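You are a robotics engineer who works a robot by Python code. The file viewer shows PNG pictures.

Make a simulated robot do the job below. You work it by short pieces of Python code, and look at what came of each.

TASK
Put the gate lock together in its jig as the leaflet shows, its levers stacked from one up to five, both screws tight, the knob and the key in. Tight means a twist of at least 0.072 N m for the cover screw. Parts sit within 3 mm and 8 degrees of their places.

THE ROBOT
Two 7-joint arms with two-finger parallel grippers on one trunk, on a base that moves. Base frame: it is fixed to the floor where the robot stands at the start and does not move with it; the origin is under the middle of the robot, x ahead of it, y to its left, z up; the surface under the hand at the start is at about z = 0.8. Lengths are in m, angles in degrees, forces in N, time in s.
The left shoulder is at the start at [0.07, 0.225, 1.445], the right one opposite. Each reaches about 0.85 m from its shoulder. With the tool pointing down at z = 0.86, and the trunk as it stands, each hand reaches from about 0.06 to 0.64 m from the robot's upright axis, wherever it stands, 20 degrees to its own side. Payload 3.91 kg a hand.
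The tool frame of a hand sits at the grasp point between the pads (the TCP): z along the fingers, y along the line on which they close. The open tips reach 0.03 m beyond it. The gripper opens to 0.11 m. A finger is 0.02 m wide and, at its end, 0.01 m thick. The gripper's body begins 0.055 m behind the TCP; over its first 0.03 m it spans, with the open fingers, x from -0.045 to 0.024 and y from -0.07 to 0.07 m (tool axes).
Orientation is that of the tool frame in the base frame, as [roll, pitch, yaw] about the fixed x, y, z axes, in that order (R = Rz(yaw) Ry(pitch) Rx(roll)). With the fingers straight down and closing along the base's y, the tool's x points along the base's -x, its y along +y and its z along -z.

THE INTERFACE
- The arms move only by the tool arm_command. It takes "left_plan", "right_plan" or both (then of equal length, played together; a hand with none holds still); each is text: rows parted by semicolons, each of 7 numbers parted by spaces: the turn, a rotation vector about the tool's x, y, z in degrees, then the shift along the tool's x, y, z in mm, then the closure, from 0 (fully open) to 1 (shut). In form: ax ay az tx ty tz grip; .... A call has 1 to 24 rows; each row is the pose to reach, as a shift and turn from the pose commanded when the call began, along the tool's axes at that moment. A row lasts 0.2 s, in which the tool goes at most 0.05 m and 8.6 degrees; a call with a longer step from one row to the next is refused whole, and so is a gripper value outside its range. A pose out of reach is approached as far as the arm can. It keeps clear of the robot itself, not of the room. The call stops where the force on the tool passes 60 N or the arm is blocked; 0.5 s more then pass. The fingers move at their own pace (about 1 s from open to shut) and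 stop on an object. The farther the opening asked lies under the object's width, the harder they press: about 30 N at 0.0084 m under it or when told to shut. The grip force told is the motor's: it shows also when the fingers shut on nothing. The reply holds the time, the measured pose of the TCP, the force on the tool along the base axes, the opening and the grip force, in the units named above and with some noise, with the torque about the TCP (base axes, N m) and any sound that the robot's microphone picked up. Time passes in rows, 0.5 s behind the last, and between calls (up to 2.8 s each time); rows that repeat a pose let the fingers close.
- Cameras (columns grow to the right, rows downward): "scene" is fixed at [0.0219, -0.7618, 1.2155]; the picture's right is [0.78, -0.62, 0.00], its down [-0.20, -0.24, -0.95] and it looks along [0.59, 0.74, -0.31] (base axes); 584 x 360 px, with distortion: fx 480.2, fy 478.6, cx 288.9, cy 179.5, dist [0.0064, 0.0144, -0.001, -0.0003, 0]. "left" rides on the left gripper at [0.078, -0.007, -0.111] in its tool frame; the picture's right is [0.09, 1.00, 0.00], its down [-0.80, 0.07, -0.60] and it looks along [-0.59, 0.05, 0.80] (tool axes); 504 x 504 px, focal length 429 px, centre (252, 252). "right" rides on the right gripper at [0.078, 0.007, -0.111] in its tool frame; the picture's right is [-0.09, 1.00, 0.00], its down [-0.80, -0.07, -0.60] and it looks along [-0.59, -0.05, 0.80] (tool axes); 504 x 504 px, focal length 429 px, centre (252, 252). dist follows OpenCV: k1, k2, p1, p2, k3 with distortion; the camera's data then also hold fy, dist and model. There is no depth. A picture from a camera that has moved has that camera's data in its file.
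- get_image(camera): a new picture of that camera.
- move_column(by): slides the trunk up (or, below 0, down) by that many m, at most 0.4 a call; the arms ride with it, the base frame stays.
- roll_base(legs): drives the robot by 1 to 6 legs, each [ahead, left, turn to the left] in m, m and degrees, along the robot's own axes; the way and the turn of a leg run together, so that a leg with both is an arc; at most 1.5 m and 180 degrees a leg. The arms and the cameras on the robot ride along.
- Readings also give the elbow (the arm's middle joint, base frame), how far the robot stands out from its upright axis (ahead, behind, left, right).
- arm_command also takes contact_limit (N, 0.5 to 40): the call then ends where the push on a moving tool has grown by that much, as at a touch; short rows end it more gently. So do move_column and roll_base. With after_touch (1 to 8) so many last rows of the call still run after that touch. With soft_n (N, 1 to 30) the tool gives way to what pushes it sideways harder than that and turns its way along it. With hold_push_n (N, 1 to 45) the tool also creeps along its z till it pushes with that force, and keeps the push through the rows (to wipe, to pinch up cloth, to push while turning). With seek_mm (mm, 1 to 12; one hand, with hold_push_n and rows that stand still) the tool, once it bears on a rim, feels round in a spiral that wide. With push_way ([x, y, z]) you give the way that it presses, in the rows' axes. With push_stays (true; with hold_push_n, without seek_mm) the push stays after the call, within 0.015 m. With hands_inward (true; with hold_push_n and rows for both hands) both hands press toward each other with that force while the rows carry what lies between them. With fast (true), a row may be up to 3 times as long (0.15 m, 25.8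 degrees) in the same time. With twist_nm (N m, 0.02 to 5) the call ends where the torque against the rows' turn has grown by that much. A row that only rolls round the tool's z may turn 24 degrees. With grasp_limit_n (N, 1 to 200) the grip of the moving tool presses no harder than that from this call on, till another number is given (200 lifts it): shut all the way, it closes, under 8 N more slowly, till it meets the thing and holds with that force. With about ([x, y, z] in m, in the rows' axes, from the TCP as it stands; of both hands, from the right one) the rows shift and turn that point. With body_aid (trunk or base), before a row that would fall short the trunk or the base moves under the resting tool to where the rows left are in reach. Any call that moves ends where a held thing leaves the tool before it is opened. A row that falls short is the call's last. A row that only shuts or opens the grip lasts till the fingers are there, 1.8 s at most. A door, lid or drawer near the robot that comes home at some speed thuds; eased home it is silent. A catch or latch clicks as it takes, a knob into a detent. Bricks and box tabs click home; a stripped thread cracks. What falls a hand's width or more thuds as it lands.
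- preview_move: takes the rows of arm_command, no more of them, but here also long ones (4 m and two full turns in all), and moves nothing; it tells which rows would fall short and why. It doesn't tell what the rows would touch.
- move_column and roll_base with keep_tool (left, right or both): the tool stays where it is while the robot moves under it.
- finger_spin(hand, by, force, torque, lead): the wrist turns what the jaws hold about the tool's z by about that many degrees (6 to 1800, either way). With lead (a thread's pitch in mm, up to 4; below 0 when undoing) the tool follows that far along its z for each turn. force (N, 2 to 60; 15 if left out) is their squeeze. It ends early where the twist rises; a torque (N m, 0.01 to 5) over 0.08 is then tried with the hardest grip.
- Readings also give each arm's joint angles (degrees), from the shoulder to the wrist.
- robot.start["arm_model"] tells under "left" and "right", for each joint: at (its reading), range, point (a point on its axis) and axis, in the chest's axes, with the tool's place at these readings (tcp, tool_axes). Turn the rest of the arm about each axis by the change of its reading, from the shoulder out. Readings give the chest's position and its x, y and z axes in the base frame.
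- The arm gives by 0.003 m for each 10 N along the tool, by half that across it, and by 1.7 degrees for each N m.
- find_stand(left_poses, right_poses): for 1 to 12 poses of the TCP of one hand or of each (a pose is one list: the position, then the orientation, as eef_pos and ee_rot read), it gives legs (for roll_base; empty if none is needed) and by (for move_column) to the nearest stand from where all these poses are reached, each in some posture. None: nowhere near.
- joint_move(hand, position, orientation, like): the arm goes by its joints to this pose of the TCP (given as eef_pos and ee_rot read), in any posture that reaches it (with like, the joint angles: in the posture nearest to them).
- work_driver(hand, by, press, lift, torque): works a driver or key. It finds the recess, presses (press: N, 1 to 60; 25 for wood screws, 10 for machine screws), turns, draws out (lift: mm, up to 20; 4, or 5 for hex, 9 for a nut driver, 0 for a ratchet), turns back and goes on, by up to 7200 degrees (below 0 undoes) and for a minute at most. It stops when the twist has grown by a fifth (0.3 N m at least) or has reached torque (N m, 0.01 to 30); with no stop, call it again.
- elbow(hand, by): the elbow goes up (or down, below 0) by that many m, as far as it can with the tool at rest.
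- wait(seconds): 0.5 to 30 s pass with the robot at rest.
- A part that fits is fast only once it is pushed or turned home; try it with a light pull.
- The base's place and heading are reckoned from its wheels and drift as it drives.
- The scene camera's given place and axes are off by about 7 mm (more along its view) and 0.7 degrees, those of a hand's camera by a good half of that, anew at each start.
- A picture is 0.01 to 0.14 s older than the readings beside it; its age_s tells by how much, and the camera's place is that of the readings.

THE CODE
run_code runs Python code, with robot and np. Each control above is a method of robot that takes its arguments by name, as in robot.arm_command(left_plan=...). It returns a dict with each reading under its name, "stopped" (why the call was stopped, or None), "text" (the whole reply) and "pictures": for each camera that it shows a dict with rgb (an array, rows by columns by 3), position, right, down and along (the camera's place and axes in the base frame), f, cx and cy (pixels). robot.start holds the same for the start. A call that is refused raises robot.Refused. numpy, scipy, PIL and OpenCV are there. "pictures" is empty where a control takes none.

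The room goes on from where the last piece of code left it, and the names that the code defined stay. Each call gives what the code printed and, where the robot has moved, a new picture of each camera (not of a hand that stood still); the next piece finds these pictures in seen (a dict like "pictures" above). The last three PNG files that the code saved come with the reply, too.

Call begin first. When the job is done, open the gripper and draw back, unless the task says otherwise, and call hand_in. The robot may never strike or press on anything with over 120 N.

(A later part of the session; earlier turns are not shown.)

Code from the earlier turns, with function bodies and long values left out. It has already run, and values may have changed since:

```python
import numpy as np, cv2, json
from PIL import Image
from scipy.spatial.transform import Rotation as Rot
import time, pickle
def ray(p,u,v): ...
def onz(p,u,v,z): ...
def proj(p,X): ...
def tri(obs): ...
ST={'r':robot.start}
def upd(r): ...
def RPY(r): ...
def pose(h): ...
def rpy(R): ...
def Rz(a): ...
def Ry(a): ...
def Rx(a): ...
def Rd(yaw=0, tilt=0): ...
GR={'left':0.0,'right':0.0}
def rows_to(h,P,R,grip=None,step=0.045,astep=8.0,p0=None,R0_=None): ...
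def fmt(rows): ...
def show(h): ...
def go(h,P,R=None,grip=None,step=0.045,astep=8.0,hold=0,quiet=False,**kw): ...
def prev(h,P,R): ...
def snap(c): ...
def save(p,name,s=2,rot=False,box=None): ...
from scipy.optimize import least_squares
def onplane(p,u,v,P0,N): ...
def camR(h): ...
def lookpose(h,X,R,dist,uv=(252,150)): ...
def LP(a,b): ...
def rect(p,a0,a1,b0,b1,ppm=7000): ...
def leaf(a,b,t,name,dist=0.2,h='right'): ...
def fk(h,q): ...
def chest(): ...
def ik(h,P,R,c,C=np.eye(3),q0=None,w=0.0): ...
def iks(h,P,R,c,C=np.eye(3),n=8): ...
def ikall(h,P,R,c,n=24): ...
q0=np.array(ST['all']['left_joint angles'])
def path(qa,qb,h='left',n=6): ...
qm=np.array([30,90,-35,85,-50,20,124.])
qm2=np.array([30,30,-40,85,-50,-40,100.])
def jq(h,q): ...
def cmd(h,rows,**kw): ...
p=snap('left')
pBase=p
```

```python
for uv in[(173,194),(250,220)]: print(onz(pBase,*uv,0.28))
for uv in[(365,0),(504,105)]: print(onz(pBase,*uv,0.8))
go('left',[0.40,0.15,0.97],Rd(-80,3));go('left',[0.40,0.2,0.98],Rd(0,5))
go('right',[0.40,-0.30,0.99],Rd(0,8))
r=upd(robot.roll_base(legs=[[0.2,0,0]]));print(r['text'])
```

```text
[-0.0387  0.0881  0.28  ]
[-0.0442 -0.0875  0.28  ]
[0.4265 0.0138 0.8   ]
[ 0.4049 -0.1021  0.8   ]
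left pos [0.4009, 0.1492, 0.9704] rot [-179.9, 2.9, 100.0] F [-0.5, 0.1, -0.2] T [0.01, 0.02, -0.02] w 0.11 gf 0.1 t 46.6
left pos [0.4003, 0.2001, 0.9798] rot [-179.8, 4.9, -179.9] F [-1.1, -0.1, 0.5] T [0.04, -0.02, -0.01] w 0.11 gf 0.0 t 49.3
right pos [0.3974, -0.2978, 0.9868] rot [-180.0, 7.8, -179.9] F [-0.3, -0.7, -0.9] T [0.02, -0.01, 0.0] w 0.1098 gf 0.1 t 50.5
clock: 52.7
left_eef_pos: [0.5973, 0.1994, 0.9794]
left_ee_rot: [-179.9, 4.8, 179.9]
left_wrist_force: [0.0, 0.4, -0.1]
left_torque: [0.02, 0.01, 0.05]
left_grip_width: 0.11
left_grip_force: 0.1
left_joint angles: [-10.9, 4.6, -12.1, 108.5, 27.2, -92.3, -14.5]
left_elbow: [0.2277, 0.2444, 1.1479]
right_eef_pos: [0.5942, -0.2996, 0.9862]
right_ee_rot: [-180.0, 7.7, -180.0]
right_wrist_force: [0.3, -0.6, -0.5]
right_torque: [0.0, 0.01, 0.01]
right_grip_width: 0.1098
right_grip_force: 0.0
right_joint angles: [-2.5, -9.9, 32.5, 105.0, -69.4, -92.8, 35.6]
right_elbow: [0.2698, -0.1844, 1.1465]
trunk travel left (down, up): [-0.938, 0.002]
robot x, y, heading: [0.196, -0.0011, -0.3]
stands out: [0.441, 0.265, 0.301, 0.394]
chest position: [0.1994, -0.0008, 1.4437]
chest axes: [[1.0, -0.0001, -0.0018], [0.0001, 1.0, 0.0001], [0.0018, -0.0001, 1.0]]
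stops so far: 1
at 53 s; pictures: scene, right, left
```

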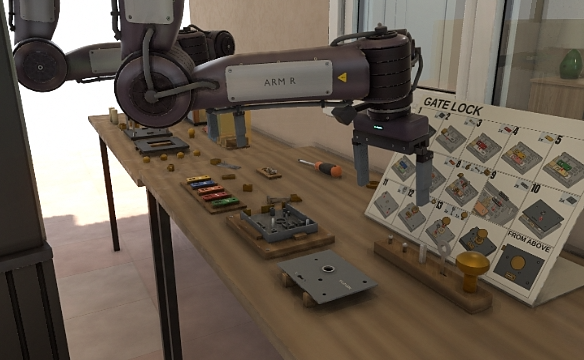

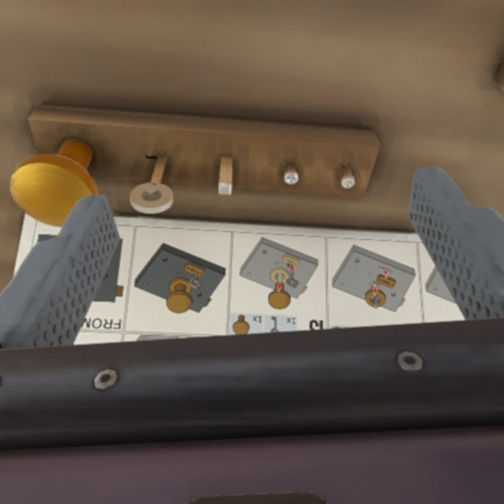

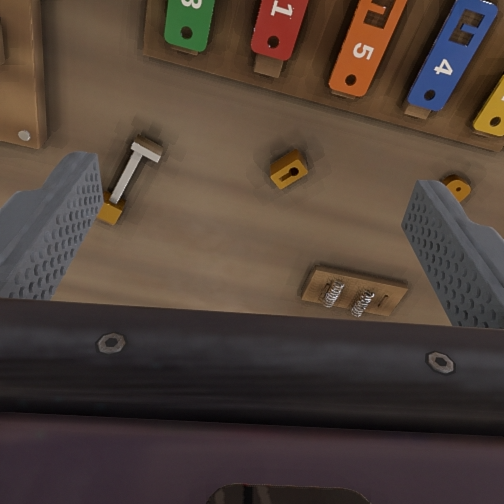

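```python
for i in range(5):
    p=snap('left');print(repr(p['position']),repr(p['along']),p['age_s'])
print([repr(x) for x in p['position']])
for i in range(4):
    r=upd(robot.wait(seconds=0.5));print(r['left_eef_pos'],r['left_ee_rot'],r['left_mean force'] if 'left_mean force' in r else r['left_wrist_force'],r['clock'],r['chest position'],r['left_joint angles'])
    p=snap('left');print(repr(p['position']),repr(p['along']),p['age_s'])
```

```text
array([0.5112, 0.1928, 1.084 ]) array([ 0.6583,  0.0509, -0.7511]) 0.044
array([0.5112, 0.1928, 1.084 ]) array([ 0.6583,  0.0509, -0.7511]) 0.044
array([0.5112, 0.1928, 1.084 ]) array([ 0.6583,  0.0509, -0.7511]) 0.044
array([0.5112, 0.1928, 1.084 ]) array([ 0.6583,  0.0509, -0.7511]) 0.044
array([0.5112, 0.1928, 1.084 ]) array([ 0.6583,  0.0509, -0.7511]) 0.044
['np.float64(0.5112)', 'np.float64(0.1928)', 'np.float64(1.084)']
[0.5969, 0.1995, 0.9796] [-179.9, 4.8, 179.9] [-0.19, 0.14, -0.17] 53.2 [0.1989, -0.0007, 1.4438] [-10.9, 4.6, -12.1, 108.5, 27.2, -92.3, -14.5]
array([0.5107, 0.1929, 1.0842]) array([ 0.6586,  0.0509, -0.7508]) 0.023
[0.5969, 0.1994, 0.9797] [-180.0, 4.9, 179.8] [-0.04, 0.15, 0.07] 53.8 [0.1984, -0.0004, 1.4443] [-10.9, 4.6, -12.1, 108.5, 27.2, -92.3, -14.5]
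array([0.5105, 0.193 , 1.0835]) array([ 0.6576,  0.0501, -0.7517]) 0.035
[0.5968, 0.1994, 0.9797] [-180.0, 4.9, 179.8] [-0.46, 0.07, 0.04] 54.3 [0.1984, -0.0004, 1.4443] [-10.9, 4.6, -12.1, 108.5, 27.2, -92.3, -14.5]
array([0.5105, 0.193 , 1.0835]) array([ 0.6576,  0.0501, -0.7517]) 0.047
[0.5954, 0.1991, 0.9794] [-180.0, 4.9, 179.8] [-0.42, 0.34, -0.31] 54.8 [0.1983, -0.0004, 1.4443] [-10.9, 4.6, -12.1, 108.5, 27.2, -92.3, -14.5]
array([0.5104, 0.193 , 1.0834]) array([ 0.6575,  0.0501, -0.7517]) 0.026
at 55 s; pictures: scene
```

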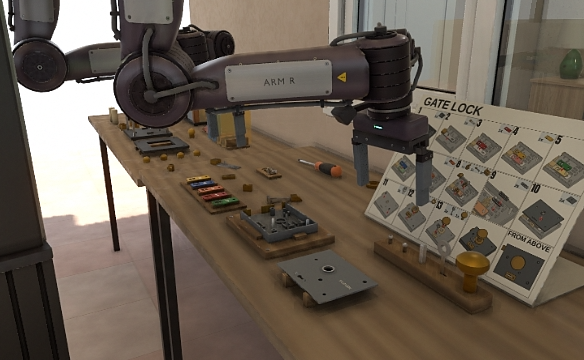

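```python
PAIRS={'left':[],'right':[]}
def shot(h,w=0.5):
    if w: upd(robot.wait(seconds=w))
    p=snap(h);P,R=pose(h);p['tp']=P;p['tR']=R;p['h']=h;p['q']=ST['all'][h+'_joint angles']
    Rc=np.stack([p['right'],p['down'],p['along']],1)
    if w: PAIRS[h].append((R.T@(p['position']-P),R.T@Rc))
    return p
X0=np.array([0.585,0.263,0.812])
CAL=[]
views=[(0,0,0.24,(252,150)),(0,-15,0.22,(252,150)),(30,10,0.24,(252,150)),(60,0,0.21,(252,130)),(90,-10,0.24,(252,150)),(120,5,0.22,(252,150)),(45,-15,0.30,(252,100)),(-20,15,0.27,(252,150)),(-50,0,0.22,(252,150)),(-90,-12,0.22,(252,150)),(-120,8,0.24,(252,130)),(-150,0,0.22,(252,150)),(-80,10,0.3,(252,100)),(-10,-5,0.20,(252,100))]
for yaw,t,d,uv in views:
    R=Rd(yaw,t);P=lookpose('left',X0,R,d,uv)
    assert P[2]>0.87,P
    rows=rows_to('left',P,R)
    tx=robot.preview_move(left_plan=fmt(rows))['text']
    if 'every row' not in tx: print(yaw,t,tx[:150]);continue
    go('left',P,R,hold=1,quiet=True);p=shot('left');CAL.append(p);print(yaw,t,p['tp'],p['q'])
def sheet(ps,name,n=4,box=(0,0,504,330),s=1):
    ims=[(p['rgb'] if isinstance(p,dict) else p)[box[1]:box[3],box[0]:box[2]] for p in ps]
    while len(ims)%n: ims.append(ims[0]*0)
    im=np.vstack([np.hstack(ims[i:i+n]) for i in range(0,len(ims),n)])
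    Image.fromarray(cv2.resize(im,None,fx=s,fy=s,interpolation=cv2.INTER_CUBIC)).save(name)
sheet(CAL,'a.png')
```

```text
0 0 [0.5692 0.2598 0.9191] [-13.5, -1.6, 2.1, 100.7, 22.3, -86.9, -24.8]
0 -15 [0.5983 0.2656 0.9023] [4.9, 4.9, -7.8, 77.9, 47.5, -100.4, -41.1]
30 10 left hand would fall short: row 5 (row 5: the arm would meet the robot's body; short by 0.007 m and 6.0 degrees; another posture of the arm reaches th
60 0 left hand would fall short: row 8 (row 8: the arm would meet the robot's body; short by 0.001 m and 4.0 degrees; another posture of the arm reaches th
90 -10 left hand would fall short: row 1, 2, 3, 4, 5, 6, 7, 8, 9, 10, 11, 12 (row 1: the arm would meet the robot's body; short by 0.002 m and 7.0 degrees; a
120 5 left hand would fall short: row 2, 3, 4, 5, 6, 7, 8, 9, 10, 11, 12, 13, 14, 15, 16 (row 2: the arm would meet the robot's body; short by 0.001 m and 8
45 -15 left hand would fall short: row 1, 2, 3, 4, 5, 6 (row 1: the arm would meet the robot's body; short by 0.015 m and 7.0 degrees; another posture of the
-20 15 left hand would fall short: row 4 (row 4: the arm would meet the robot's body; short by 0.012 m and 6.0 degrees; another posture of the arm reaches th
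-50 0 [0.5847 0.2685 0.9058] [-10.0, -2.2, 3.8, 95.6, 22.5, -85.2, -76.6]
-90 -12 [0.5824 0.2537 0.903 ] [-9.7, 13.5, -14.3, 95.6, 11.2, -86.0, -84.5]
-120 8 [0.5977 0.28   0.9242] [-3.2, -7.6, 21.4, 93.4, -17.1, -93.7, -124.7]
-150 0 [0.5913 0.267  0.9025] [-8.5, 0.7, 11.5, 93.3, -28.2, -84.5, -133.4]
-80 10 [0.5779 0.3009 0.9849] [-7.0, -10.8, 21.6, 108.0, 12.1, -100.0, -114.6]
-10 -5 [0.6115 0.2614 0.8894] [1.6, -2.5, -0.8, 81.1, 48.5, -85.8, -57.2]
at 73 s; pictures: scene, left
```

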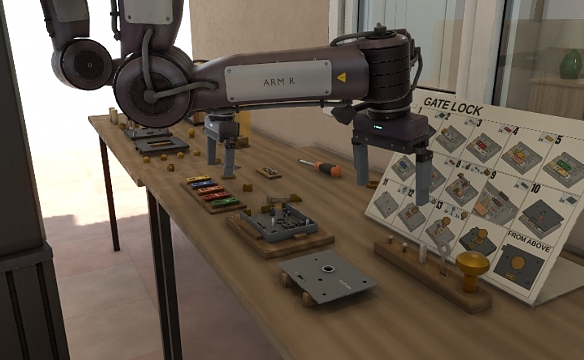

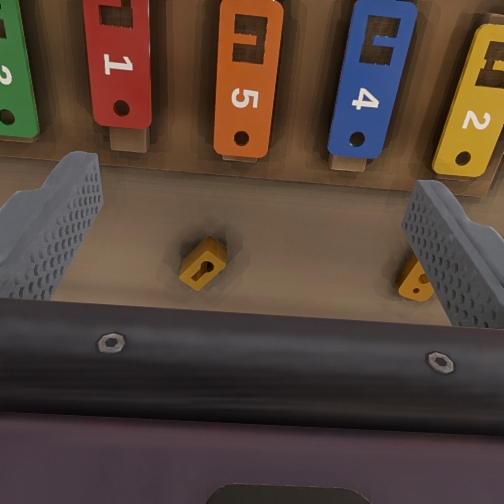

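```python
def ok(h,P,R):
    rows=rows_to(h,P,R)
    if len(rows)>24: rows=rows_to(h,P,R,step=0.1,astep=20)
    tx=robot.preview_move(**{h+'_plan':fmt(rows)})['text']
    if 'every row' not in tx: print(tx[:260]);return False
    return True
for yaw,t,d,uv in [(-10,10,0.21,(252,130)),(25,10,0.22,(252,150)),(60,3,0.21,(252,130)),(90,0,0.22,(252,150)),(130,0,0.22,(252,150))]:
    R=Rd(yaw,t);P=lookpose('left',X0,R,d,uv)
    assert P[2]>0.87,P
    if not ok('left',P,R):continue
    go('left',P,R,hold=1,quiet=True);p=shot('left');CAL.append(p);print(yaw,t,p['tp'],p['q'])
sheet(CAL,'a.png',3)
import os;print(os.listdir('.'),os.path.getsize('a.png'))
```

```text
-10 10 [0.5746 0.2654 0.8989] [-17.4, -6.6, 12.6, 100.9, -5.1, -73.3, -19.1]
25 10 [0.564  0.2518 0.8982] [-19.6, -4.0, 0.3, 101.9, 23.6, -71.2, -0.4]
60 3 [0.5841 0.2634 0.8992] [-8.6, -4.2, 0.5, 93.2, 42.3, -80.3, 16.9]
90 0 [0.5857 0.2571 0.9026] [-4.7, -7.2, 1.6, 90.5, 56.3, -81.5, 31.7]
130 0 [0.5899 0.2555 0.903 ] [-0.5, -9.7, 3.5, 87.0, 68.5, -79.6, 58.4]
['now.json', '.link', '.new', 'a.png', '.mark', 'c.png', '.shown', 'printed.txt', 'pics', 'leaf.pkl', 'b.png'] 2678824
at 84 s; pictures: scene, left, a.png
```

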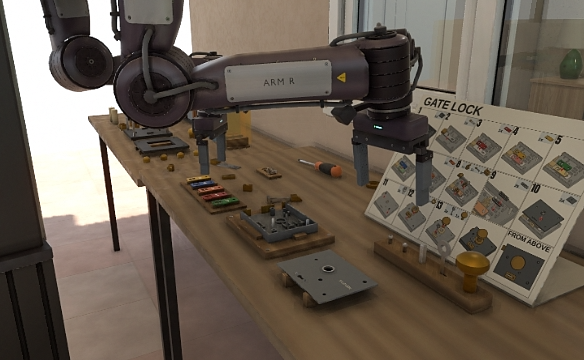

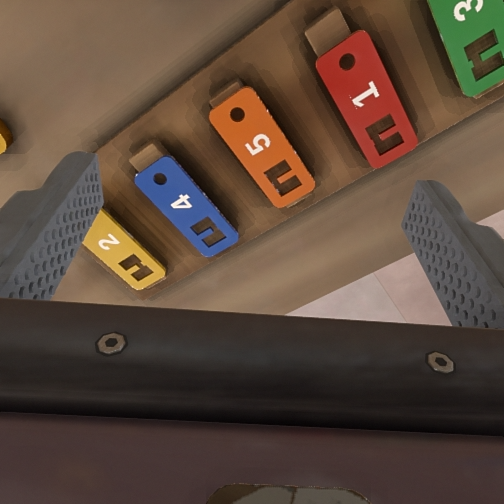

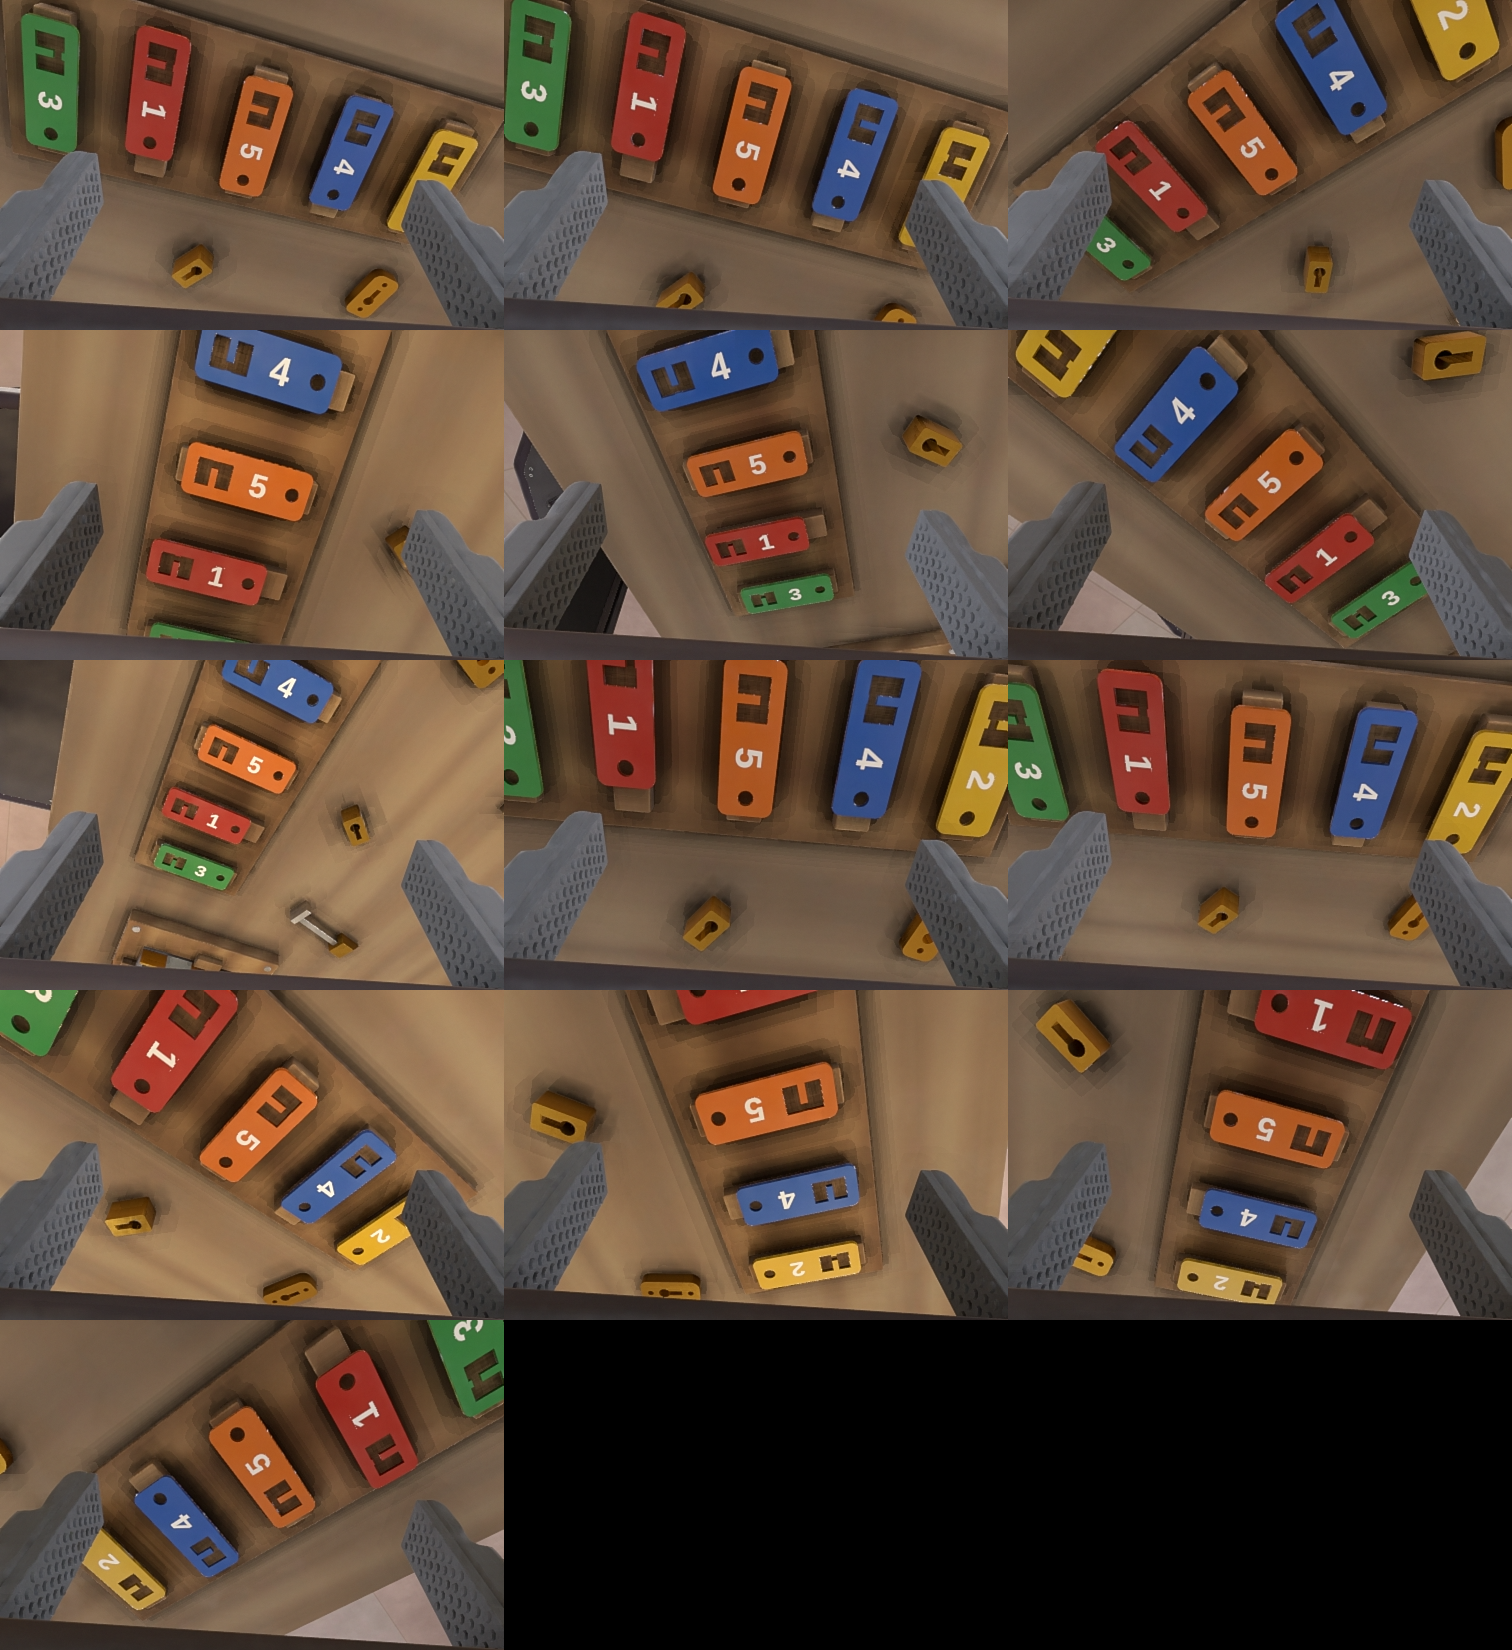

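```python
from scipy import ndimage as ndi
def ortho(p,cx,cy,z,hw,hh=None,ppm=8000,yaw=0):
    # picture as the robot sees it from above: up = +x (turned by yaw), left = +y
    hh=hw if hh is None else hh
    a=np.arange(-hw,hw,1/ppm);b=np.arange(-hh,hh,1/ppm)
    A,B=np.meshgrid(a,b);Rr=Rz(yaw)
    X=np.array([cx,cy,z])+(-B)[...,None]*Rr[:,0]+(-A)[...,None]*Rr[:,1]
    uv=proj(p,X).astype(np.float32)
    return cv2.remap(p['rgb'],uv[...,0],uv[...,1],cv2.INTER_CUBIC),X,uv
p=CAL[0]
F0={'d3':(50,102),'d1':(153,110),'d5':(250,152),'d4':(344,168),'h3':(50,134),'h1':(149,143),'h5':(243,180),'h4':(331,196)}
F={k:onz(p,*v,0.815) for k,v in F0.items()}
F['d2']=onz(CAL[7],477,121,0.815);F['h2']=onz(CAL[7],463,158,0.815)
def feats(p,F,r=0.012):
    out={}
    for k,X0 in F.items():
        im,X,uv=ortho(p,X0[0],X0[1],X0[2],r,ppm=6000)
        f=im.astype(float);hsv=cv2.cvtColor(im,cv2.COLOR_RGB2HSV).astype(float)
        if k[0]=='d': g=f.min(2);m=g>0.5*(np.percentile(g,99)+np.percentile(g,30))
        else:
            g=f.max(2);m=g<0.5*(np.percentile(g,3)+np.percentile(g,70))
        lab,n=ndi.label(m);best=None
        for i in range(1,n+1):
            mm=lab==i;a=mm.sum()/36
            if mm[0].any() or mm[-1].any() or mm[:,0].any() or mm[:,-1].any():continue
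            if not(15<a<70):continue
            u=uv[mm]
            if u.min()<3 or u[:,0].max()>500:continue
            Xc=X[mm].mean(0);d=np.linalg.norm(Xc-X0)
            if best is None or d<best[0]: best=(d,Xc,a)
        if best: out[k]=(proj(p,best[1]),best[2])
    return out
OB=[feats(p,F) for p in CAL]
for o in OB: print({k:round(v[1]) for k,v in o.items()})
def corr(p,x):
    Rc=np.stack([p['right'],p['down'],p['along']],1);U,_,Vt=np.linalg.svd(Rc);Rc=U@Vt
    R2=Rc@Rot.from_rotvec(x[3:6]).as_matrix();q=dict(p)
    q['position']=p['position']+Rc@x[:3];q['right'],q['down'],q['along']=R2.T
    if len(x)>6:q['f']=p['f']*(1+x[6])
    return q
def bundle(CAL,OB,F,nx=6):
    ks=list(F)
    def f(v):
        Xs=dict(zip(ks,v[nx:].reshape(-1,3)));r=[]
        for p,o in zip(CAL,OB):
            q=corr(p,v[:nx])
            for k in o: r+=list(proj(q,Xs[k])-o[k][0])
        return np.array(r)
    s=least_squares(f,np.r_[np.zeros(nx),np.concatenate([F[k] for k in ks])],loss='soft_l1',f_scale=0.5,x_scale=1e-3)
    cov=np.linalg.pinv(s.jac.T@s.jac)*np.median(np.abs(s.fun))**2*2.2
    print('x',s.x[:3]*1000,np.degrees(s.x[3:6]),s.x[6:nx],'sd',np.sqrt(np.diag(cov))[:nx]*1000,'med',np.median(np.abs(s.fun)),'rms',s.fun.std())
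    return s.x[:nx],dict(zip(ks,s.x[nx:].reshape(-1,3))),s.fun
xL,FX,res=bundle(CAL,OB,F);print(FX)
x7,FX7,res7=bundle(CAL,OB,F,7)
i=0
for o in OB: print(np.round(res[i:i+2*len(o)],1));i+=2*len(o)
```

```text
{'d3': 48, 'd1': 42, 'd5': 55, 'd4': 52, 'h3': 37, 'h1': 36, 'h5': 35, 'h4': 35}
{'d3': 50, 'd1': 44, 'd5': 56, 'd4': 53, 'h3': 37, 'h1': 33, 'h5': 35, 'h4': 36}
{'d3': 50, 'd1': 44, 'd5': 56, 'd4': 52, 'h3': 37, 'h1': 36, 'h5': 36, 'h4': 36, 'h2': 36}
{'d1': 43, 'd5': 56, 'd4': 54, 'h1': 36, 'h5': 35, 'h4': 37}
{'d3': 51, 'd1': 45, 'd5': 56, 'd4': 53, 'h3': 35, 'h1': 35, 'h5': 34, 'h4': 36}
{'d3': 50, 'd1': 44, 'd5': 56, 'd4': 53, 'h3': 36, 'h1': 36, 'h5': 36, 'h4': 36}
{'d3': 52, 'd1': 44, 'd5': 56, 'd4': 54, 'h3': 34, 'h1': 34, 'h5': 33, 'h4': 35}
{'d1': 43, 'd5': 55, 'd4': 53, 'h1': 37, 'h5': 36, 'h4': 36, 'd2': 52, 'h2': 36}
{'d3': 49, 'd1': 42, 'd5': 55, 'd4': 52, 'h3': 36, 'h1': 36, 'h5': 35, 'h4': 36, 'd2': 51}
{'d1': 43, 'd5': 55, 'd4': 54, 'h3': 34, 'h1': 37, 'h5': 36, 'h4': 36, 'd2': 54, 'h2': 35}
{'d5': 55, 'd4': 54, 'h5': 36, 'h4': 38, 'h2': 35}
{'d1': 43, 'd5': 55, 'd4': 53, 'h1': 33, 'h5': 36, 'h4': 36, 'd2': 52, 'h2': 35}
{'d1': 43, 'd5': 56, 'd4': 53, 'h1': 35, 'h5': 36, 'h4': 37}
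x [-2.6496  2.3445  5.2946] [ 0.0179  0.5848 -0.8047] [] sd [ 1.5118  0.7367  2.2795  3.14    8.8283 12.0546] med 0.7659190663877098 rms 1.3829425467686165
{'d3': array([0.5712, 0.1608, 0.8191]), 'd1': array([0.5707, 0.2096, 0.819 ]), 'd5': array([0.5869, 0.2593, 0.8188]), 'd4': array([0.5912, 0.3094, 0.8187]), 'h3': array([0.5874, 0.159 , 0.8197]), 'h1': array([0.5875, 0.2074, 0.8187]), 'h5': array([0.6037, 0.2565, 0.8185]), 'h4': array([0.6075, 0.307 , 0.8185]), 'd2': array([0.603 , 0.3581, 0.8185]), 'h2': array([0.6191, 0.3537, 0.8199])}
x [-2.6755  2.445   4.8723] [ 0.0398  0.5868 -0.7924] [0.0021] sd [ 1.5071  1.0745  4.0178  4.3416  8.6799 12.0488 16.7956] med 0.7587490856970476 rms 1.3847038714056548
[0.1 1.2 0.2 1.6 0.1 1.4 0.2 1.5 1.  1.6 0.2 1.5 0.1 1.4 0.2 1.4]
[-1.  -2.4 -0.4 -2.  -0.2 -2.1 -0.1 -2.2  0.  -2.2 -0.9 -1.6 -0.1 -1.8 -0.1 -2. ]
[ 1.6 -1.9  2.  -1.8  2.1 -1.9  2.5 -2.2  1.8 -1.9  1.9 -1.8  2.1 -1.8  2.5 -2.   0.8 -0.2]
[-0.4  0.  -0.6  0.2 -0.8  0.4 -0.4 -0.1 -0.6  0.2 -0.8  0.3]
[ 0.7  0.1  1.  -0.2  1.2 -0.3  1.4 -0.4  0.1  0.3  1.2 -0.1  1.3 -0.2  1.4 -0.4]
[2.1 0.6 2.5 0.2 2.9 0.1 3.3 0.1 1.7 0.8 2.7 0.1 3.  0.1 3.2 0.1]
[-1.9 -0.1 -1.9 -0.2 -2.4 -0.  -2.9  0.1 -1.9 -0.2 -1.9 -0.1 -2.3 -0.  -2.8  0.1]
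[-0.6  0.6 -1.3  0.2 -1.7  0.1 -0.8  0.5 -1.2  0.2 -1.6  0.1 -0.7 -0.1 -3.3 -0.1]
[ 1.8 -0.3  1.9  0.1  1.6 -0.1  1.8 -0.   2.6  0.1  1.8 -0.   1.6 -0.1  1.7 -0.1  3.3 -0. ]
[-3.  -1.1 -2.6 -1.  -2.2 -0.7 -1.6 -0.3 -2.9 -1.2 -2.5 -1.2 -2.2 -0.8 -1.1 -0.1 -2.6 -0.1]
[-0.1  2.5 -0.1  2.  -0.   2.3 -0.1  1.9  0.1  1.5]
[ 0.1  0.1  0.1 -0.   0.2  0.1  0.   0.2  0.1 -0.1  0.1  0.   0.   0.7  0.9  0. ]
[-0.8  1.1 -0.5  0.8 -0.4  0.7 -0.8  1.  -0.6  0.7 -0.4  0.7]
at 84 s; pictures: none, as the robot has not moved
```

```python
def resid(p,x=None,FXX=None):
    x=xL if x is None else x; FXX=FX if FXX is None else FXX
    q=corr(p,x);o=feats(q,FXX)
    return np.median([onz(q,*o[k][0],FXX[k][2])-FXX[k] for k in o],0)[:2]*1000
R=Rd(-10,5);P=lookpose('left',X0,R,0.22)
go('left',P,Rd(60,3),quiet=True);go('left',P,R,hold=1)
T1=[]
def rep(tag):
    p=shot('left');T1.append(p);print(tag,resid(p),p['position'],p['tp'],p['q'],ST['all']['chest position'])
rep('first');rep('again');rep('again')
for d in [(0.03,0,0),(-0.03,0,0),(0,0.03,0),(0,-0.03,0),(0,0,0.04),(0.003,0,0),(-0.003,0,0),(0,0.003,0),(0,-0.003,0)]:
    go('left',P+d,R,quiet=True);go('left',P,R,hold=1,quiet=True);rep(d)
```

```text
left pos [0.5701, 0.2647, 0.903] rot [180.0, 5.0, 170.1] F [-0.4, -0.3, 0.1] T [0.0, 0.01, -0.02] w 0.11 gf 0.2 t 88.4
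first [0.0444 0.3756] [0.484  0.2743 1.007 ] [0.5708 0.265  0.9034] [-16.1, -4.7, 10.4, 100.6, -2.0, -79.3, -19.1] [0.1983, -0.0, 1.4438]
again [-0.0034  0.4284] [0.484  0.2741 1.007 ] [0.5709 0.2648 0.9034] [-16.1, -4.7, 10.3, 100.7, -1.9, -79.3, -19.1] [0.1983, -0.0, 1.4438]
again [0.0541 0.3975] [0.484  0.2741 1.007 ] [0.5709 0.2649 0.9034] [-16.1, -4.7, 10.3, 100.7, -1.9, -79.3, -19.1] [0.1983, -0.0001, 1.4438]
(0.03, 0, 0) [ 0.2241 -0.234 ] [0.4844 0.2734 1.0058] [0.5715 0.2645 0.9023] [-16.3, -4.1, 9.7, 100.7, -2.0, -78.9, -18.8] [0.1975, 0.0001, 1.4429]
(-0.03, 0, 0) [-0.1368  1.439 ] [0.4809 0.2775 1.0078] [0.5664 0.2662 0.902 ] [-16.4, -4.7, 10.7, 100.8, -2.8, -79.3, -19.2] [0.1976, 0.0002, 1.4429]
(0, 0.03, 0) [-0.8768  0.5583] [0.4815 0.2737 1.0039] [0.5683 0.2647 0.9015] [-16.4, -5.0, 10.7, 100.7, -3.0, -78.8, -19.1] [0.1976, 0.0002, 1.4429]
(0, -0.03, 0) [-0.8752  0.6746] [0.4833 0.2743 1.0052] [0.5693 0.265  0.901 ] [-16.2, -4.1, 9.8, 100.4, -2.5, -79.1, -18.4] [0.1975, 0.0001, 1.4429]
(0, 0, 0.04) [0.7204 0.806 ] [0.4856 0.2744 1.0081] [0.5699 0.2653 0.9024] [-15.7, -4.4, 10.3, 100.3, -2.8, -79.9, -18.2] [0.1974, 0.0001, 1.4429]
(0.003, 0, 0) [ 0.3387 -0.1388] [0.4815 0.2755 1.006 ] [0.5681 0.2668 0.9018] [-16.7, -4.3, 10.4, 100.9, -3.1, -78.7, -18.5] [0.1975, 0.0001, 1.4429]
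(-0.003, 0, 0) [-0.3585 -0.7293] [0.4809 0.2734 1.0066] [0.5691 0.2652 0.902 ] [-16.8, -4.1, 9.9, 101.2, -2.9, -78.9, -18.2] [0.1975, 0.0002, 1.4429]
(0, 0.003, 0) [ 0.0629 -0.0024] [0.4827 0.2732 1.0084] [0.5688 0.2659 0.9034] [-16.2, -4.5, 10.3, 100.8, -2.9, -79.6, -18.1] [0.1975, 0.0001, 1.4429]
(0, -0.003, 0) [-0.6769  1.6078] [0.4831 0.2726 1.0059] [0.5688 0.2622 0.9027] [-16.4, -4.4, 9.9, 100.8, -2.9, -79.1, -18.0] [0.1976, 0.0001, 1.4429]
at 109 s; pictures: scene, left
```

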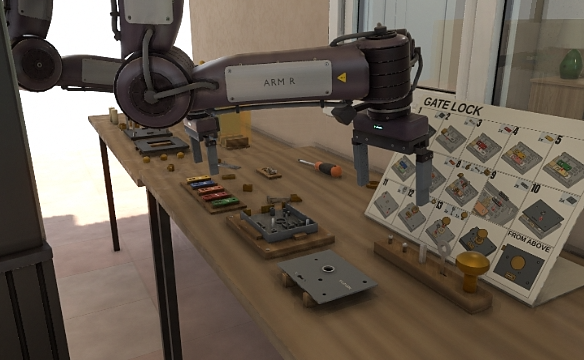

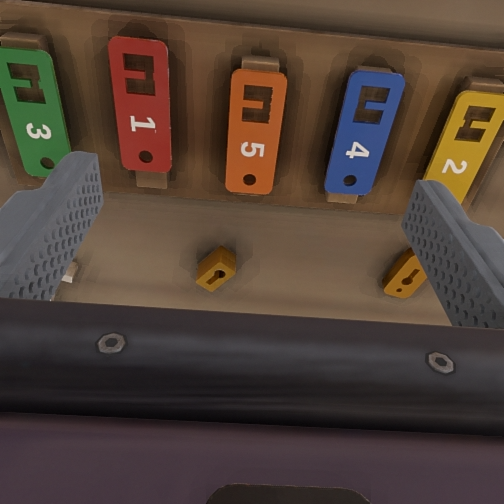

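```python
CMD={h:[*pose(h)] for h in('left','right')}
HIST={'left':[],'right':[]}
def reset(h):
    CMD[h]=[*pose(h)];HIST[h]=[]
def note(h):
    P,R=pose(h);HIST[h].append(np.r_[P-CMD[h][0],Rot.from_matrix(R@CMD[h][1].T).as_rotvec()])
def resync(h,last=40):
    m=np.mean(HIST[h][-last:],0)
    CMD[h]=[CMD[h][0]+m[:3],Rot.from_rotvec(m[3:]).as_matrix()@CMD[h][1]];HIST[h]=[x-m for x in HIST[h]]
    print('resync',h,m[:3]*1000,np.degrees(m[3:]),len(HIST[h]))
def rows_to(h,P,R,grip=None,step=0.045,astep=8.0):
    p,Rc=CMD[h]
    g=GR[h] if grip is None else grip
    dp=Rc.T@(np.array(P)-p); rv=Rot.from_matrix(Rc.T@R).as_rotvec(degrees=True)
    n=int(max(1,np.ceil(np.linalg.norm(dp)/step),np.ceil(np.linalg.norm(rv)/astep)))
    return [list(rv*i/n)+list(dp*1000*i/n)+[g] for i in range(1,n+1)]
def cmd(h,rows,**kw):
    r=robot.arm_command(**{h+'_plan':fmt(rows)},**kw); upd(r); GR[h]=rows[-1][6]
    if r['stopped']: print('STOPPED:',r['stopped'])
    short=False
    for l in r['text'].split('\n'):
        k=l.split(':')[0]
        if not(k.startswith(('left_','right_','clock','trunk travel','robot x','stands out','chest ','stops so far')) or 'joints allow' in k): print('  >>',l)
        if 'out of reach' in l: short=True
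    r['short']=short
    if r['stopped'] or short or any(k in kw for k in('hold_push_n','soft_n','about','body_aid')): reset(h)
    else:
        p,Rc=CMD[h];w=np.array(rows[-1])
        CMD[h]=[p+Rc@w[3:6]/1000,Rc@Rot.from_rotvec(w[:3],degrees=True).as_matrix()]
    return r
def go(h,P,R=None,grip=None,step=0.045,astep=8.0,hold=0,quiet=False,**kw):
    if R is None: R=CMD[h][1]
    while True:
        rows=rows_to(h,P,R,grip,step,astep)
        if len(rows)+hold<=24:
            r=cmd(h,rows+[rows[-1]]*hold,**kw);break
        r=cmd(h,rows[:min(24,len(rows)-1)],**kw)
        if r['stopped'] or r['short']: break
    if not quiet: show(h)
    return r
def shot(h,w=0.5):
    if w: upd(robot.wait(seconds=w));note(h)
    p=snap(h);P,R=pose(h);p['tp']=P;p['tR']=R;p['h']=h;p['q']=ST['all'][h+'_joint angles']
    p['cp']=CMD[h][0].copy();p['cR']=CMD[h][1].copy();p['chest']=np.array(ST['all']['chest position'])
    Rc=np.stack([p['right'],p['down'],p['along']],1)
    if w: PAIRS[h].append((R.T@(p['position']-P),R.T@Rc))
    return p
print(np.mean([a for a,b in PAIRS['left']],0),np.std([a for a,b in PAIRS['left']],0))
def withtool(p,P,R,mount):
    q=dict(p);q['position']=P+R@mount[0];q['right'],q['down'],q['along']=(R@mount[1]).T;return q
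def orth(M): U,_,Vt=np.linalg.svd(M);return U@Vt
tn=np.mean([a for a,b in PAIRS['left']],0);Rn=orth(np.mean([b for a,b in PAIRS['left']],0))
NOM={'left':(tn,Rn)}
MOUNT={'left':(tn+Rn@xL[:3],Rn@Rot.from_rotvec(xL[3:]).as_matrix())}
T2=[]
def rep(tag):
    p=shot('left');T2.append(p);q=withtool(p,p['cp'],p['cR'],MOUNT['left'])
    print(tag,resid(q,np.zeros(6)),(p['tp']-p['cp'])*1000,p['q'],ST['all']['chest position'])
for d in [(0.03,0,0),(-0.03,0,0),(0,0.03,0),(0,-0.03,0),(0,0,0.04),(0.003,0,0),(-0.003,0,0),(0,0.003,0),(0,-0.003,0)]:
    go('left',P+d,R,quiet=True);go('left',P,R,hold=1,quiet=True);rep(d)
for d in [(0.0005,0,0),(0.001,0,0),(0.001,0.0005,0),(0.001,0.001,0)]:
    go('left',P+d,R,hold=1,quiet=True);rep(d)
```

```text
[ 0.0777 -0.0067 -0.1115] [0.001  0.0014 0.0008]
(0.03, 0, 0) [-2.9954 -1.5069] [0.1866 1.8536 1.7987] [-16.0, -4.5, 10.7, 100.7, -3.2, -79.4, -18.1] [0.1992, -0.0003, 1.4432]
(-0.03, 0, 0) [-1.9918 -1.1426] [ 1.6866  1.2536 -0.5013] [-15.9, -4.4, 10.5, 100.3, -3.2, -79.0, -17.8] [0.1991, -0.0003, 1.4432]
(0, 0.03, 0) [-3.1542 -0.8104] [3.0866 0.5536 0.1987] [-15.9, -4.3, 10.5, 100.4, -3.4, -79.2, -17.6] [0.1991, -0.0003, 1.4432]
(0, -0.03, 0) [-1.6006 -0.153 ] [ 1.0866 -0.6464 -1.7013] [-16.1, -4.3, 10.4, 100.4, -3.5, -79.0, -17.4] [0.199, -0.0004, 1.4432]
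(0, 0, 0.04) [-2.7311  2.6742] [ 2.4866 -2.1464 -0.1013] [-16.0, -4.1, 9.8, 100.4, -3.4, -79.1, -16.8] [0.199, -0.0004, 1.4432]
(0.003, 0, 0) [-2.2751 -0.0443] [ 0.8866 -0.1464 -0.4013] [-15.9, -4.2, 10.3, 100.2, -3.7, -79.0, -17.1] [0.199, -0.0003, 1.4432]
(-0.003, 0, 0) [-2.2277 -1.0939] [ 2.6866  1.5536 -1.1013] [-15.9, -4.3, 10.6, 100.2, -3.8, -79.0, -17.2] [0.199, -0.0003, 1.4432]
(0, 0.003, 0) [-2.5046 -1.3414] [1.7866 2.0536 0.9987] [-16.0, -4.3, 10.7, 100.5, -3.9, -79.2, -17.2] [0.199, -0.0004, 1.4432]
(0, -0.003, 0) [-1.8247 -1.5769] [1.4866 1.4536 0.0987] [-16.0, -4.4, 10.7, 100.4, -4.0, -79.1, -17.3] [0.199, -0.0003, 1.4432]
(0.0005, 0, 0) [-2.1949 -2.8784] [1.7866 2.0536 0.2987] [-15.8, -4.4, 11.0, 100.3, -4.1, -79.2, -17.4] [0.199, -0.0003, 1.4432]
(0.001, 0, 0) [-2.8918 -2.3099] [1.4866 2.0536 1.1987] [-15.6, -4.3, 10.8, 100.1, -4.0, -79.2, -17.3] [0.199, -0.0003, 1.4432]
(0.001, 0.0005, 0) [-2.9108 -1.7647] [ 3.1866  2.5536 -0.7013] [-15.5, -4.2, 10.8, 99.9, -4.0, -79.1, -17.2] [0.199, -0.0003, 1.4432]
(0.001, 0.001, 0) [-3.0494 -1.7988] [ 3.2866  2.6536 -0.6013] [-15.5, -4.3, 10.9, 99.9, -4.0, -79.1, -17.3] [0.199, -0.0003, 1.4432]
at 130 s; pictures: scene, left
```

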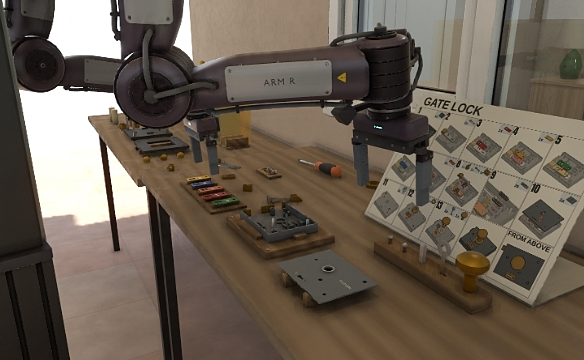

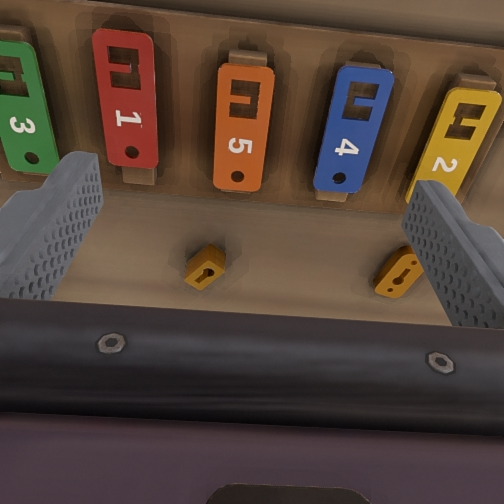

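```python
from scipy.sparse import lil_matrix
def camof(p): return np.array(p['position']),orth(np.stack([p['right'],p['down'],p['along']],1))
def prj(t,R,X,f=428.9):
    d=(X-t)@R;return 252+f*d[...,:2]/d[...,2:3]
def bundle2(h,PS,OBS,F,sp=0.0007,sa=0.1,spx=0.2,freef=False):
    ks=list(F);n=len(PS);tn,Rn=NOM[h]
    cams=[camof(p) for p in PS];idx=[[ks.index(k) for k in o] for o in OBS];uv=[np.array([o[k][0] for k in o]) for o in OBS]
    def unpack(v):
        m=(tn+v[:3],Rn@Rot.from_rotvec(v[3:6]).as_matrix());nm=(tn+v[6:9],Rn@Rot.from_rotvec(v[9:12]).as_matrix())
        X=v[13:13+3*len(ks)].reshape(-1,3);D=v[13+3*len(ks):].reshape(-1,6);return m,nm,X,D
    def f(v,parts=False):
        m,nm,X,D=unpack(v);r=[];pp=[];RR=Rot.from_rotvec(D[:,3:]).as_matrix()
        for i,p in enumerate(PS):
            P=p['tp']+D[i,:3];R=RR[i]@p['tR']
            e=(prj(P+R@m[0],R@m[1],X[idx[i]],428.9*(1+v[12]))-uv[i]).ravel()
            a=P+R@nm[0]-cams[i][0];M=R@nm[1]@cams[i][1].T;b=np.array([M[2,1]-M[1,2],M[0,2]-M[2,0],M[1,0]-M[0,1]])/2
            r+=[e/spx,D[i,:3]/sp,D[i,3:]/np.radians(sa),a/sp,b/np.radians(sa)];pp.append((e,D[i],a,b))
        r.append([v[12]/(0.05 if freef else 1e-4)])
        return pp if parts else np.concatenate(r)
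    v0=np.r_[np.zeros(13),np.concatenate([F[k] for k in ks]),np.zeros(6*n)]
    S_=lil_matrix((len(f(v0)),len(v0)),dtype=int);row=0;o=13+3*len(ks)
    for i in range(n):
        L=2*len(idx[i])+12;S_[row:row+L,:o]=1;S_[row:row+L,o+6*i:o+6*i+6]=1;row+=L
    S_[row,12]=1
    from scipy.optimize._numdiff import approx_derivative,group_columns
    g=group_columns(S_)
    s=least_squares(f,v0,jac=lambda v:approx_derivative(f,v,sparsity=(S_,g),method='2-point').toarray(),loss='soft_l1',f_scale=2,x_scale=1e-3,max_nfev=40)
    m,nm,X,D=unpack(s.x);pp=f(s.x,True);sd=np.sqrt(np.diag(np.linalg.pinv(s.jac.T@s.jac)))
    print('mount',m[0]*1000,np.degrees(s.x[3:6]),'sd',sd[:3]*1000,np.degrees(sd[3:6]),'nom',nm[0]*1000,'f',s.x[12],sd[12])
    print('px',np.concatenate([a[0] for a in pp]).std(),'tcp noise',D[:,:3].std(0)*1000,np.degrees(D[:,3:].std(0)),'cam noise',np.std([a[2] for a in pp],0)*1000,np.degrees(np.std([a[3] for a in pp],0)))
    return m,nm,dict(zip(ks,X)),[(p['tp']+D[i,:3],Rot.from_rotvec(D[i,3:]).as_matrix()@p['tR']) for i,p in enumerate(PS)]
PS=CAL+T1[2:]+T2
OBS=[feats(corr(p,xL),FX) for p in PS]
t=time.time();m,nm,FX2,TP=bundle2('left',PS,OBS,FX);print(time.time()-t,FX2)
for p,(Pp,Rr) in list(zip(PS,TP))[-13:]: print((Pp-p['cp'])*1000,Rot.from_matrix(Rr@p['cR'].T).as_rotvec(degrees=True),(p['tp']-Pp)*1000)
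```

```text
mount [  73.0272   -8.2526 -108.8107] [0.05   0.0783 0.1229] sd [0.6626 0.5677 1.852 ] [0.072  0.206  0.2501] nom [  77.4243   -6.5393 -111.3662] f -7.124182835726506e-07 9.993037950502655e-05
px 0.044128525458101364 tcp noise [0.7517 0.5864 0.4999] [0.0642 0.0399 0.0742] cam noise [0.562  0.7086 0.5135] [0.0502 0.0378 0.0409]
6.771709442138672 {'d3': array([0.5687, 0.1606, 0.8185]), 'd1': array([0.5689, 0.2096, 0.8185]), 'd5': array([0.5861, 0.2592, 0.8184]), 'd4': array([0.5913, 0.3093, 0.8183]), 'h3': array([0.585 , 0.1578, 0.8184]), 'h1': array([0.5857, 0.2071, 0.8183]), 'h5': array([0.6029, 0.2561, 0.8181]), 'h4': array([0.6077, 0.3066, 0.8181]), 'd2': array([0.604 , 0.3574, 0.8182]), 'h2': array([0.6208, 0.3547, 0.818 ])}
[1.8136 1.9608 1.3727] [-0.1637  0.0279  0.3999] [-1.6271 -0.1072  0.4259]
[ 1.8017  1.2804 -0.7894] [-0.1658 -0.117   0.4016] [-0.1151 -0.0268  0.288 ]
[2.6473 1.0097 0.2436] [-0.1315  0.0425  0.4122] [ 0.4393 -0.4561 -0.0449]
[ 1.3979  0.3347 -0.618 ] [-0.1588 -0.0659  0.4062] [-0.3113 -0.9811 -1.0833]
[ 2.2535 -2.3969 -0.1989] [-0.1744 -0.0777  0.3889] [0.233  0.2505 0.0975]
[ 2.2872  0.1195 -1.0514] [-0.1677 -0.0696  0.4014] [-1.4007 -0.2659  0.6501]
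[ 2.1942  1.2042 -0.81  ] [-0.1616 -0.0314  0.3839] [ 0.4924  0.3495 -0.2913]
[1.778  1.6385 0.523 ] [-0.1547 -0.0059  0.3921] [0.0085 0.4151 0.4757]
[ 1.4978  1.7463 -0.2297] [-0.1264 -0.0352  0.421 ] [-0.0113 -0.2927  0.3284]
[ 1.7479  3.1274 -0.1207] [-0.139  -0.0661  0.4122] [ 0.0387 -1.0738  0.4193]
[2.3644 2.4784 0.0432] [-0.1103 -0.0587  0.4191] [-0.8778 -0.4248  1.1554]
[ 2.8815  1.8167 -0.9443] [-0.1551 -0.0672  0.4102] [0.3051 0.7369 0.2429]
[ 3.0801  1.8432 -0.8784] [-0.1537 -0.024   0.3987] [0.2064 0.8104 0.277 ]
at 130 s; pictures: none, as the robot has not moved
```

```python
MOUNT['left']=m;NOM['left']=nm
def grip(h,g,**kw):
    return cmd(h,[[0,0,0,0,0,0,g]],**kw)
def gw(w): return float(np.clip(1-w/0.11,0,1))
go('left',[0.50,0.2,0.93],Rd(-10,-5),quiet=True)
FG=[]
for w in (0.11,0.07,0.03,0.0):
    grip('left',gw(w));p=shot('left');p['w']=ST['all']['left_grip_width'];FG.append(p);print(p['w'])
def draw(im,pts,s,off=(0,0),col=(255,0,0),r=2):
    for u,v in np.reshape(pts,(-1,2)):
        cv2.circle(im,(int(round(((u-off[0]+.5)*s-.5)*16)),int(round(((v-off[1]+.5)*s-.5)*16))),r*16,col,-1,cv2.LINE_AA,4)
ims=[]
for p in FG:
    im=cv2.resize(p['rgb'][130:330],None,fx=3,fy=3,interpolation=cv2.INTER_CUBIC)
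    pts=[prj(*MOUNT['left'],np.array([x,s*(p['w']/2+th),0.03])) for x in(-.01,.01) for s in(-1,1) for th in (0,0.01)]
    draw(im,pts,3,(0,130));ims.append(im)
Image.fromarray(np.vstack(ims[:2])).save('a.png');Image.fromarray(np.vstack(ims[2:])).save('b.png')
```

```text
0.11
0.07
0.0297
0.0003
at 136 s; pictures: scene, left, a.png, b.png
```

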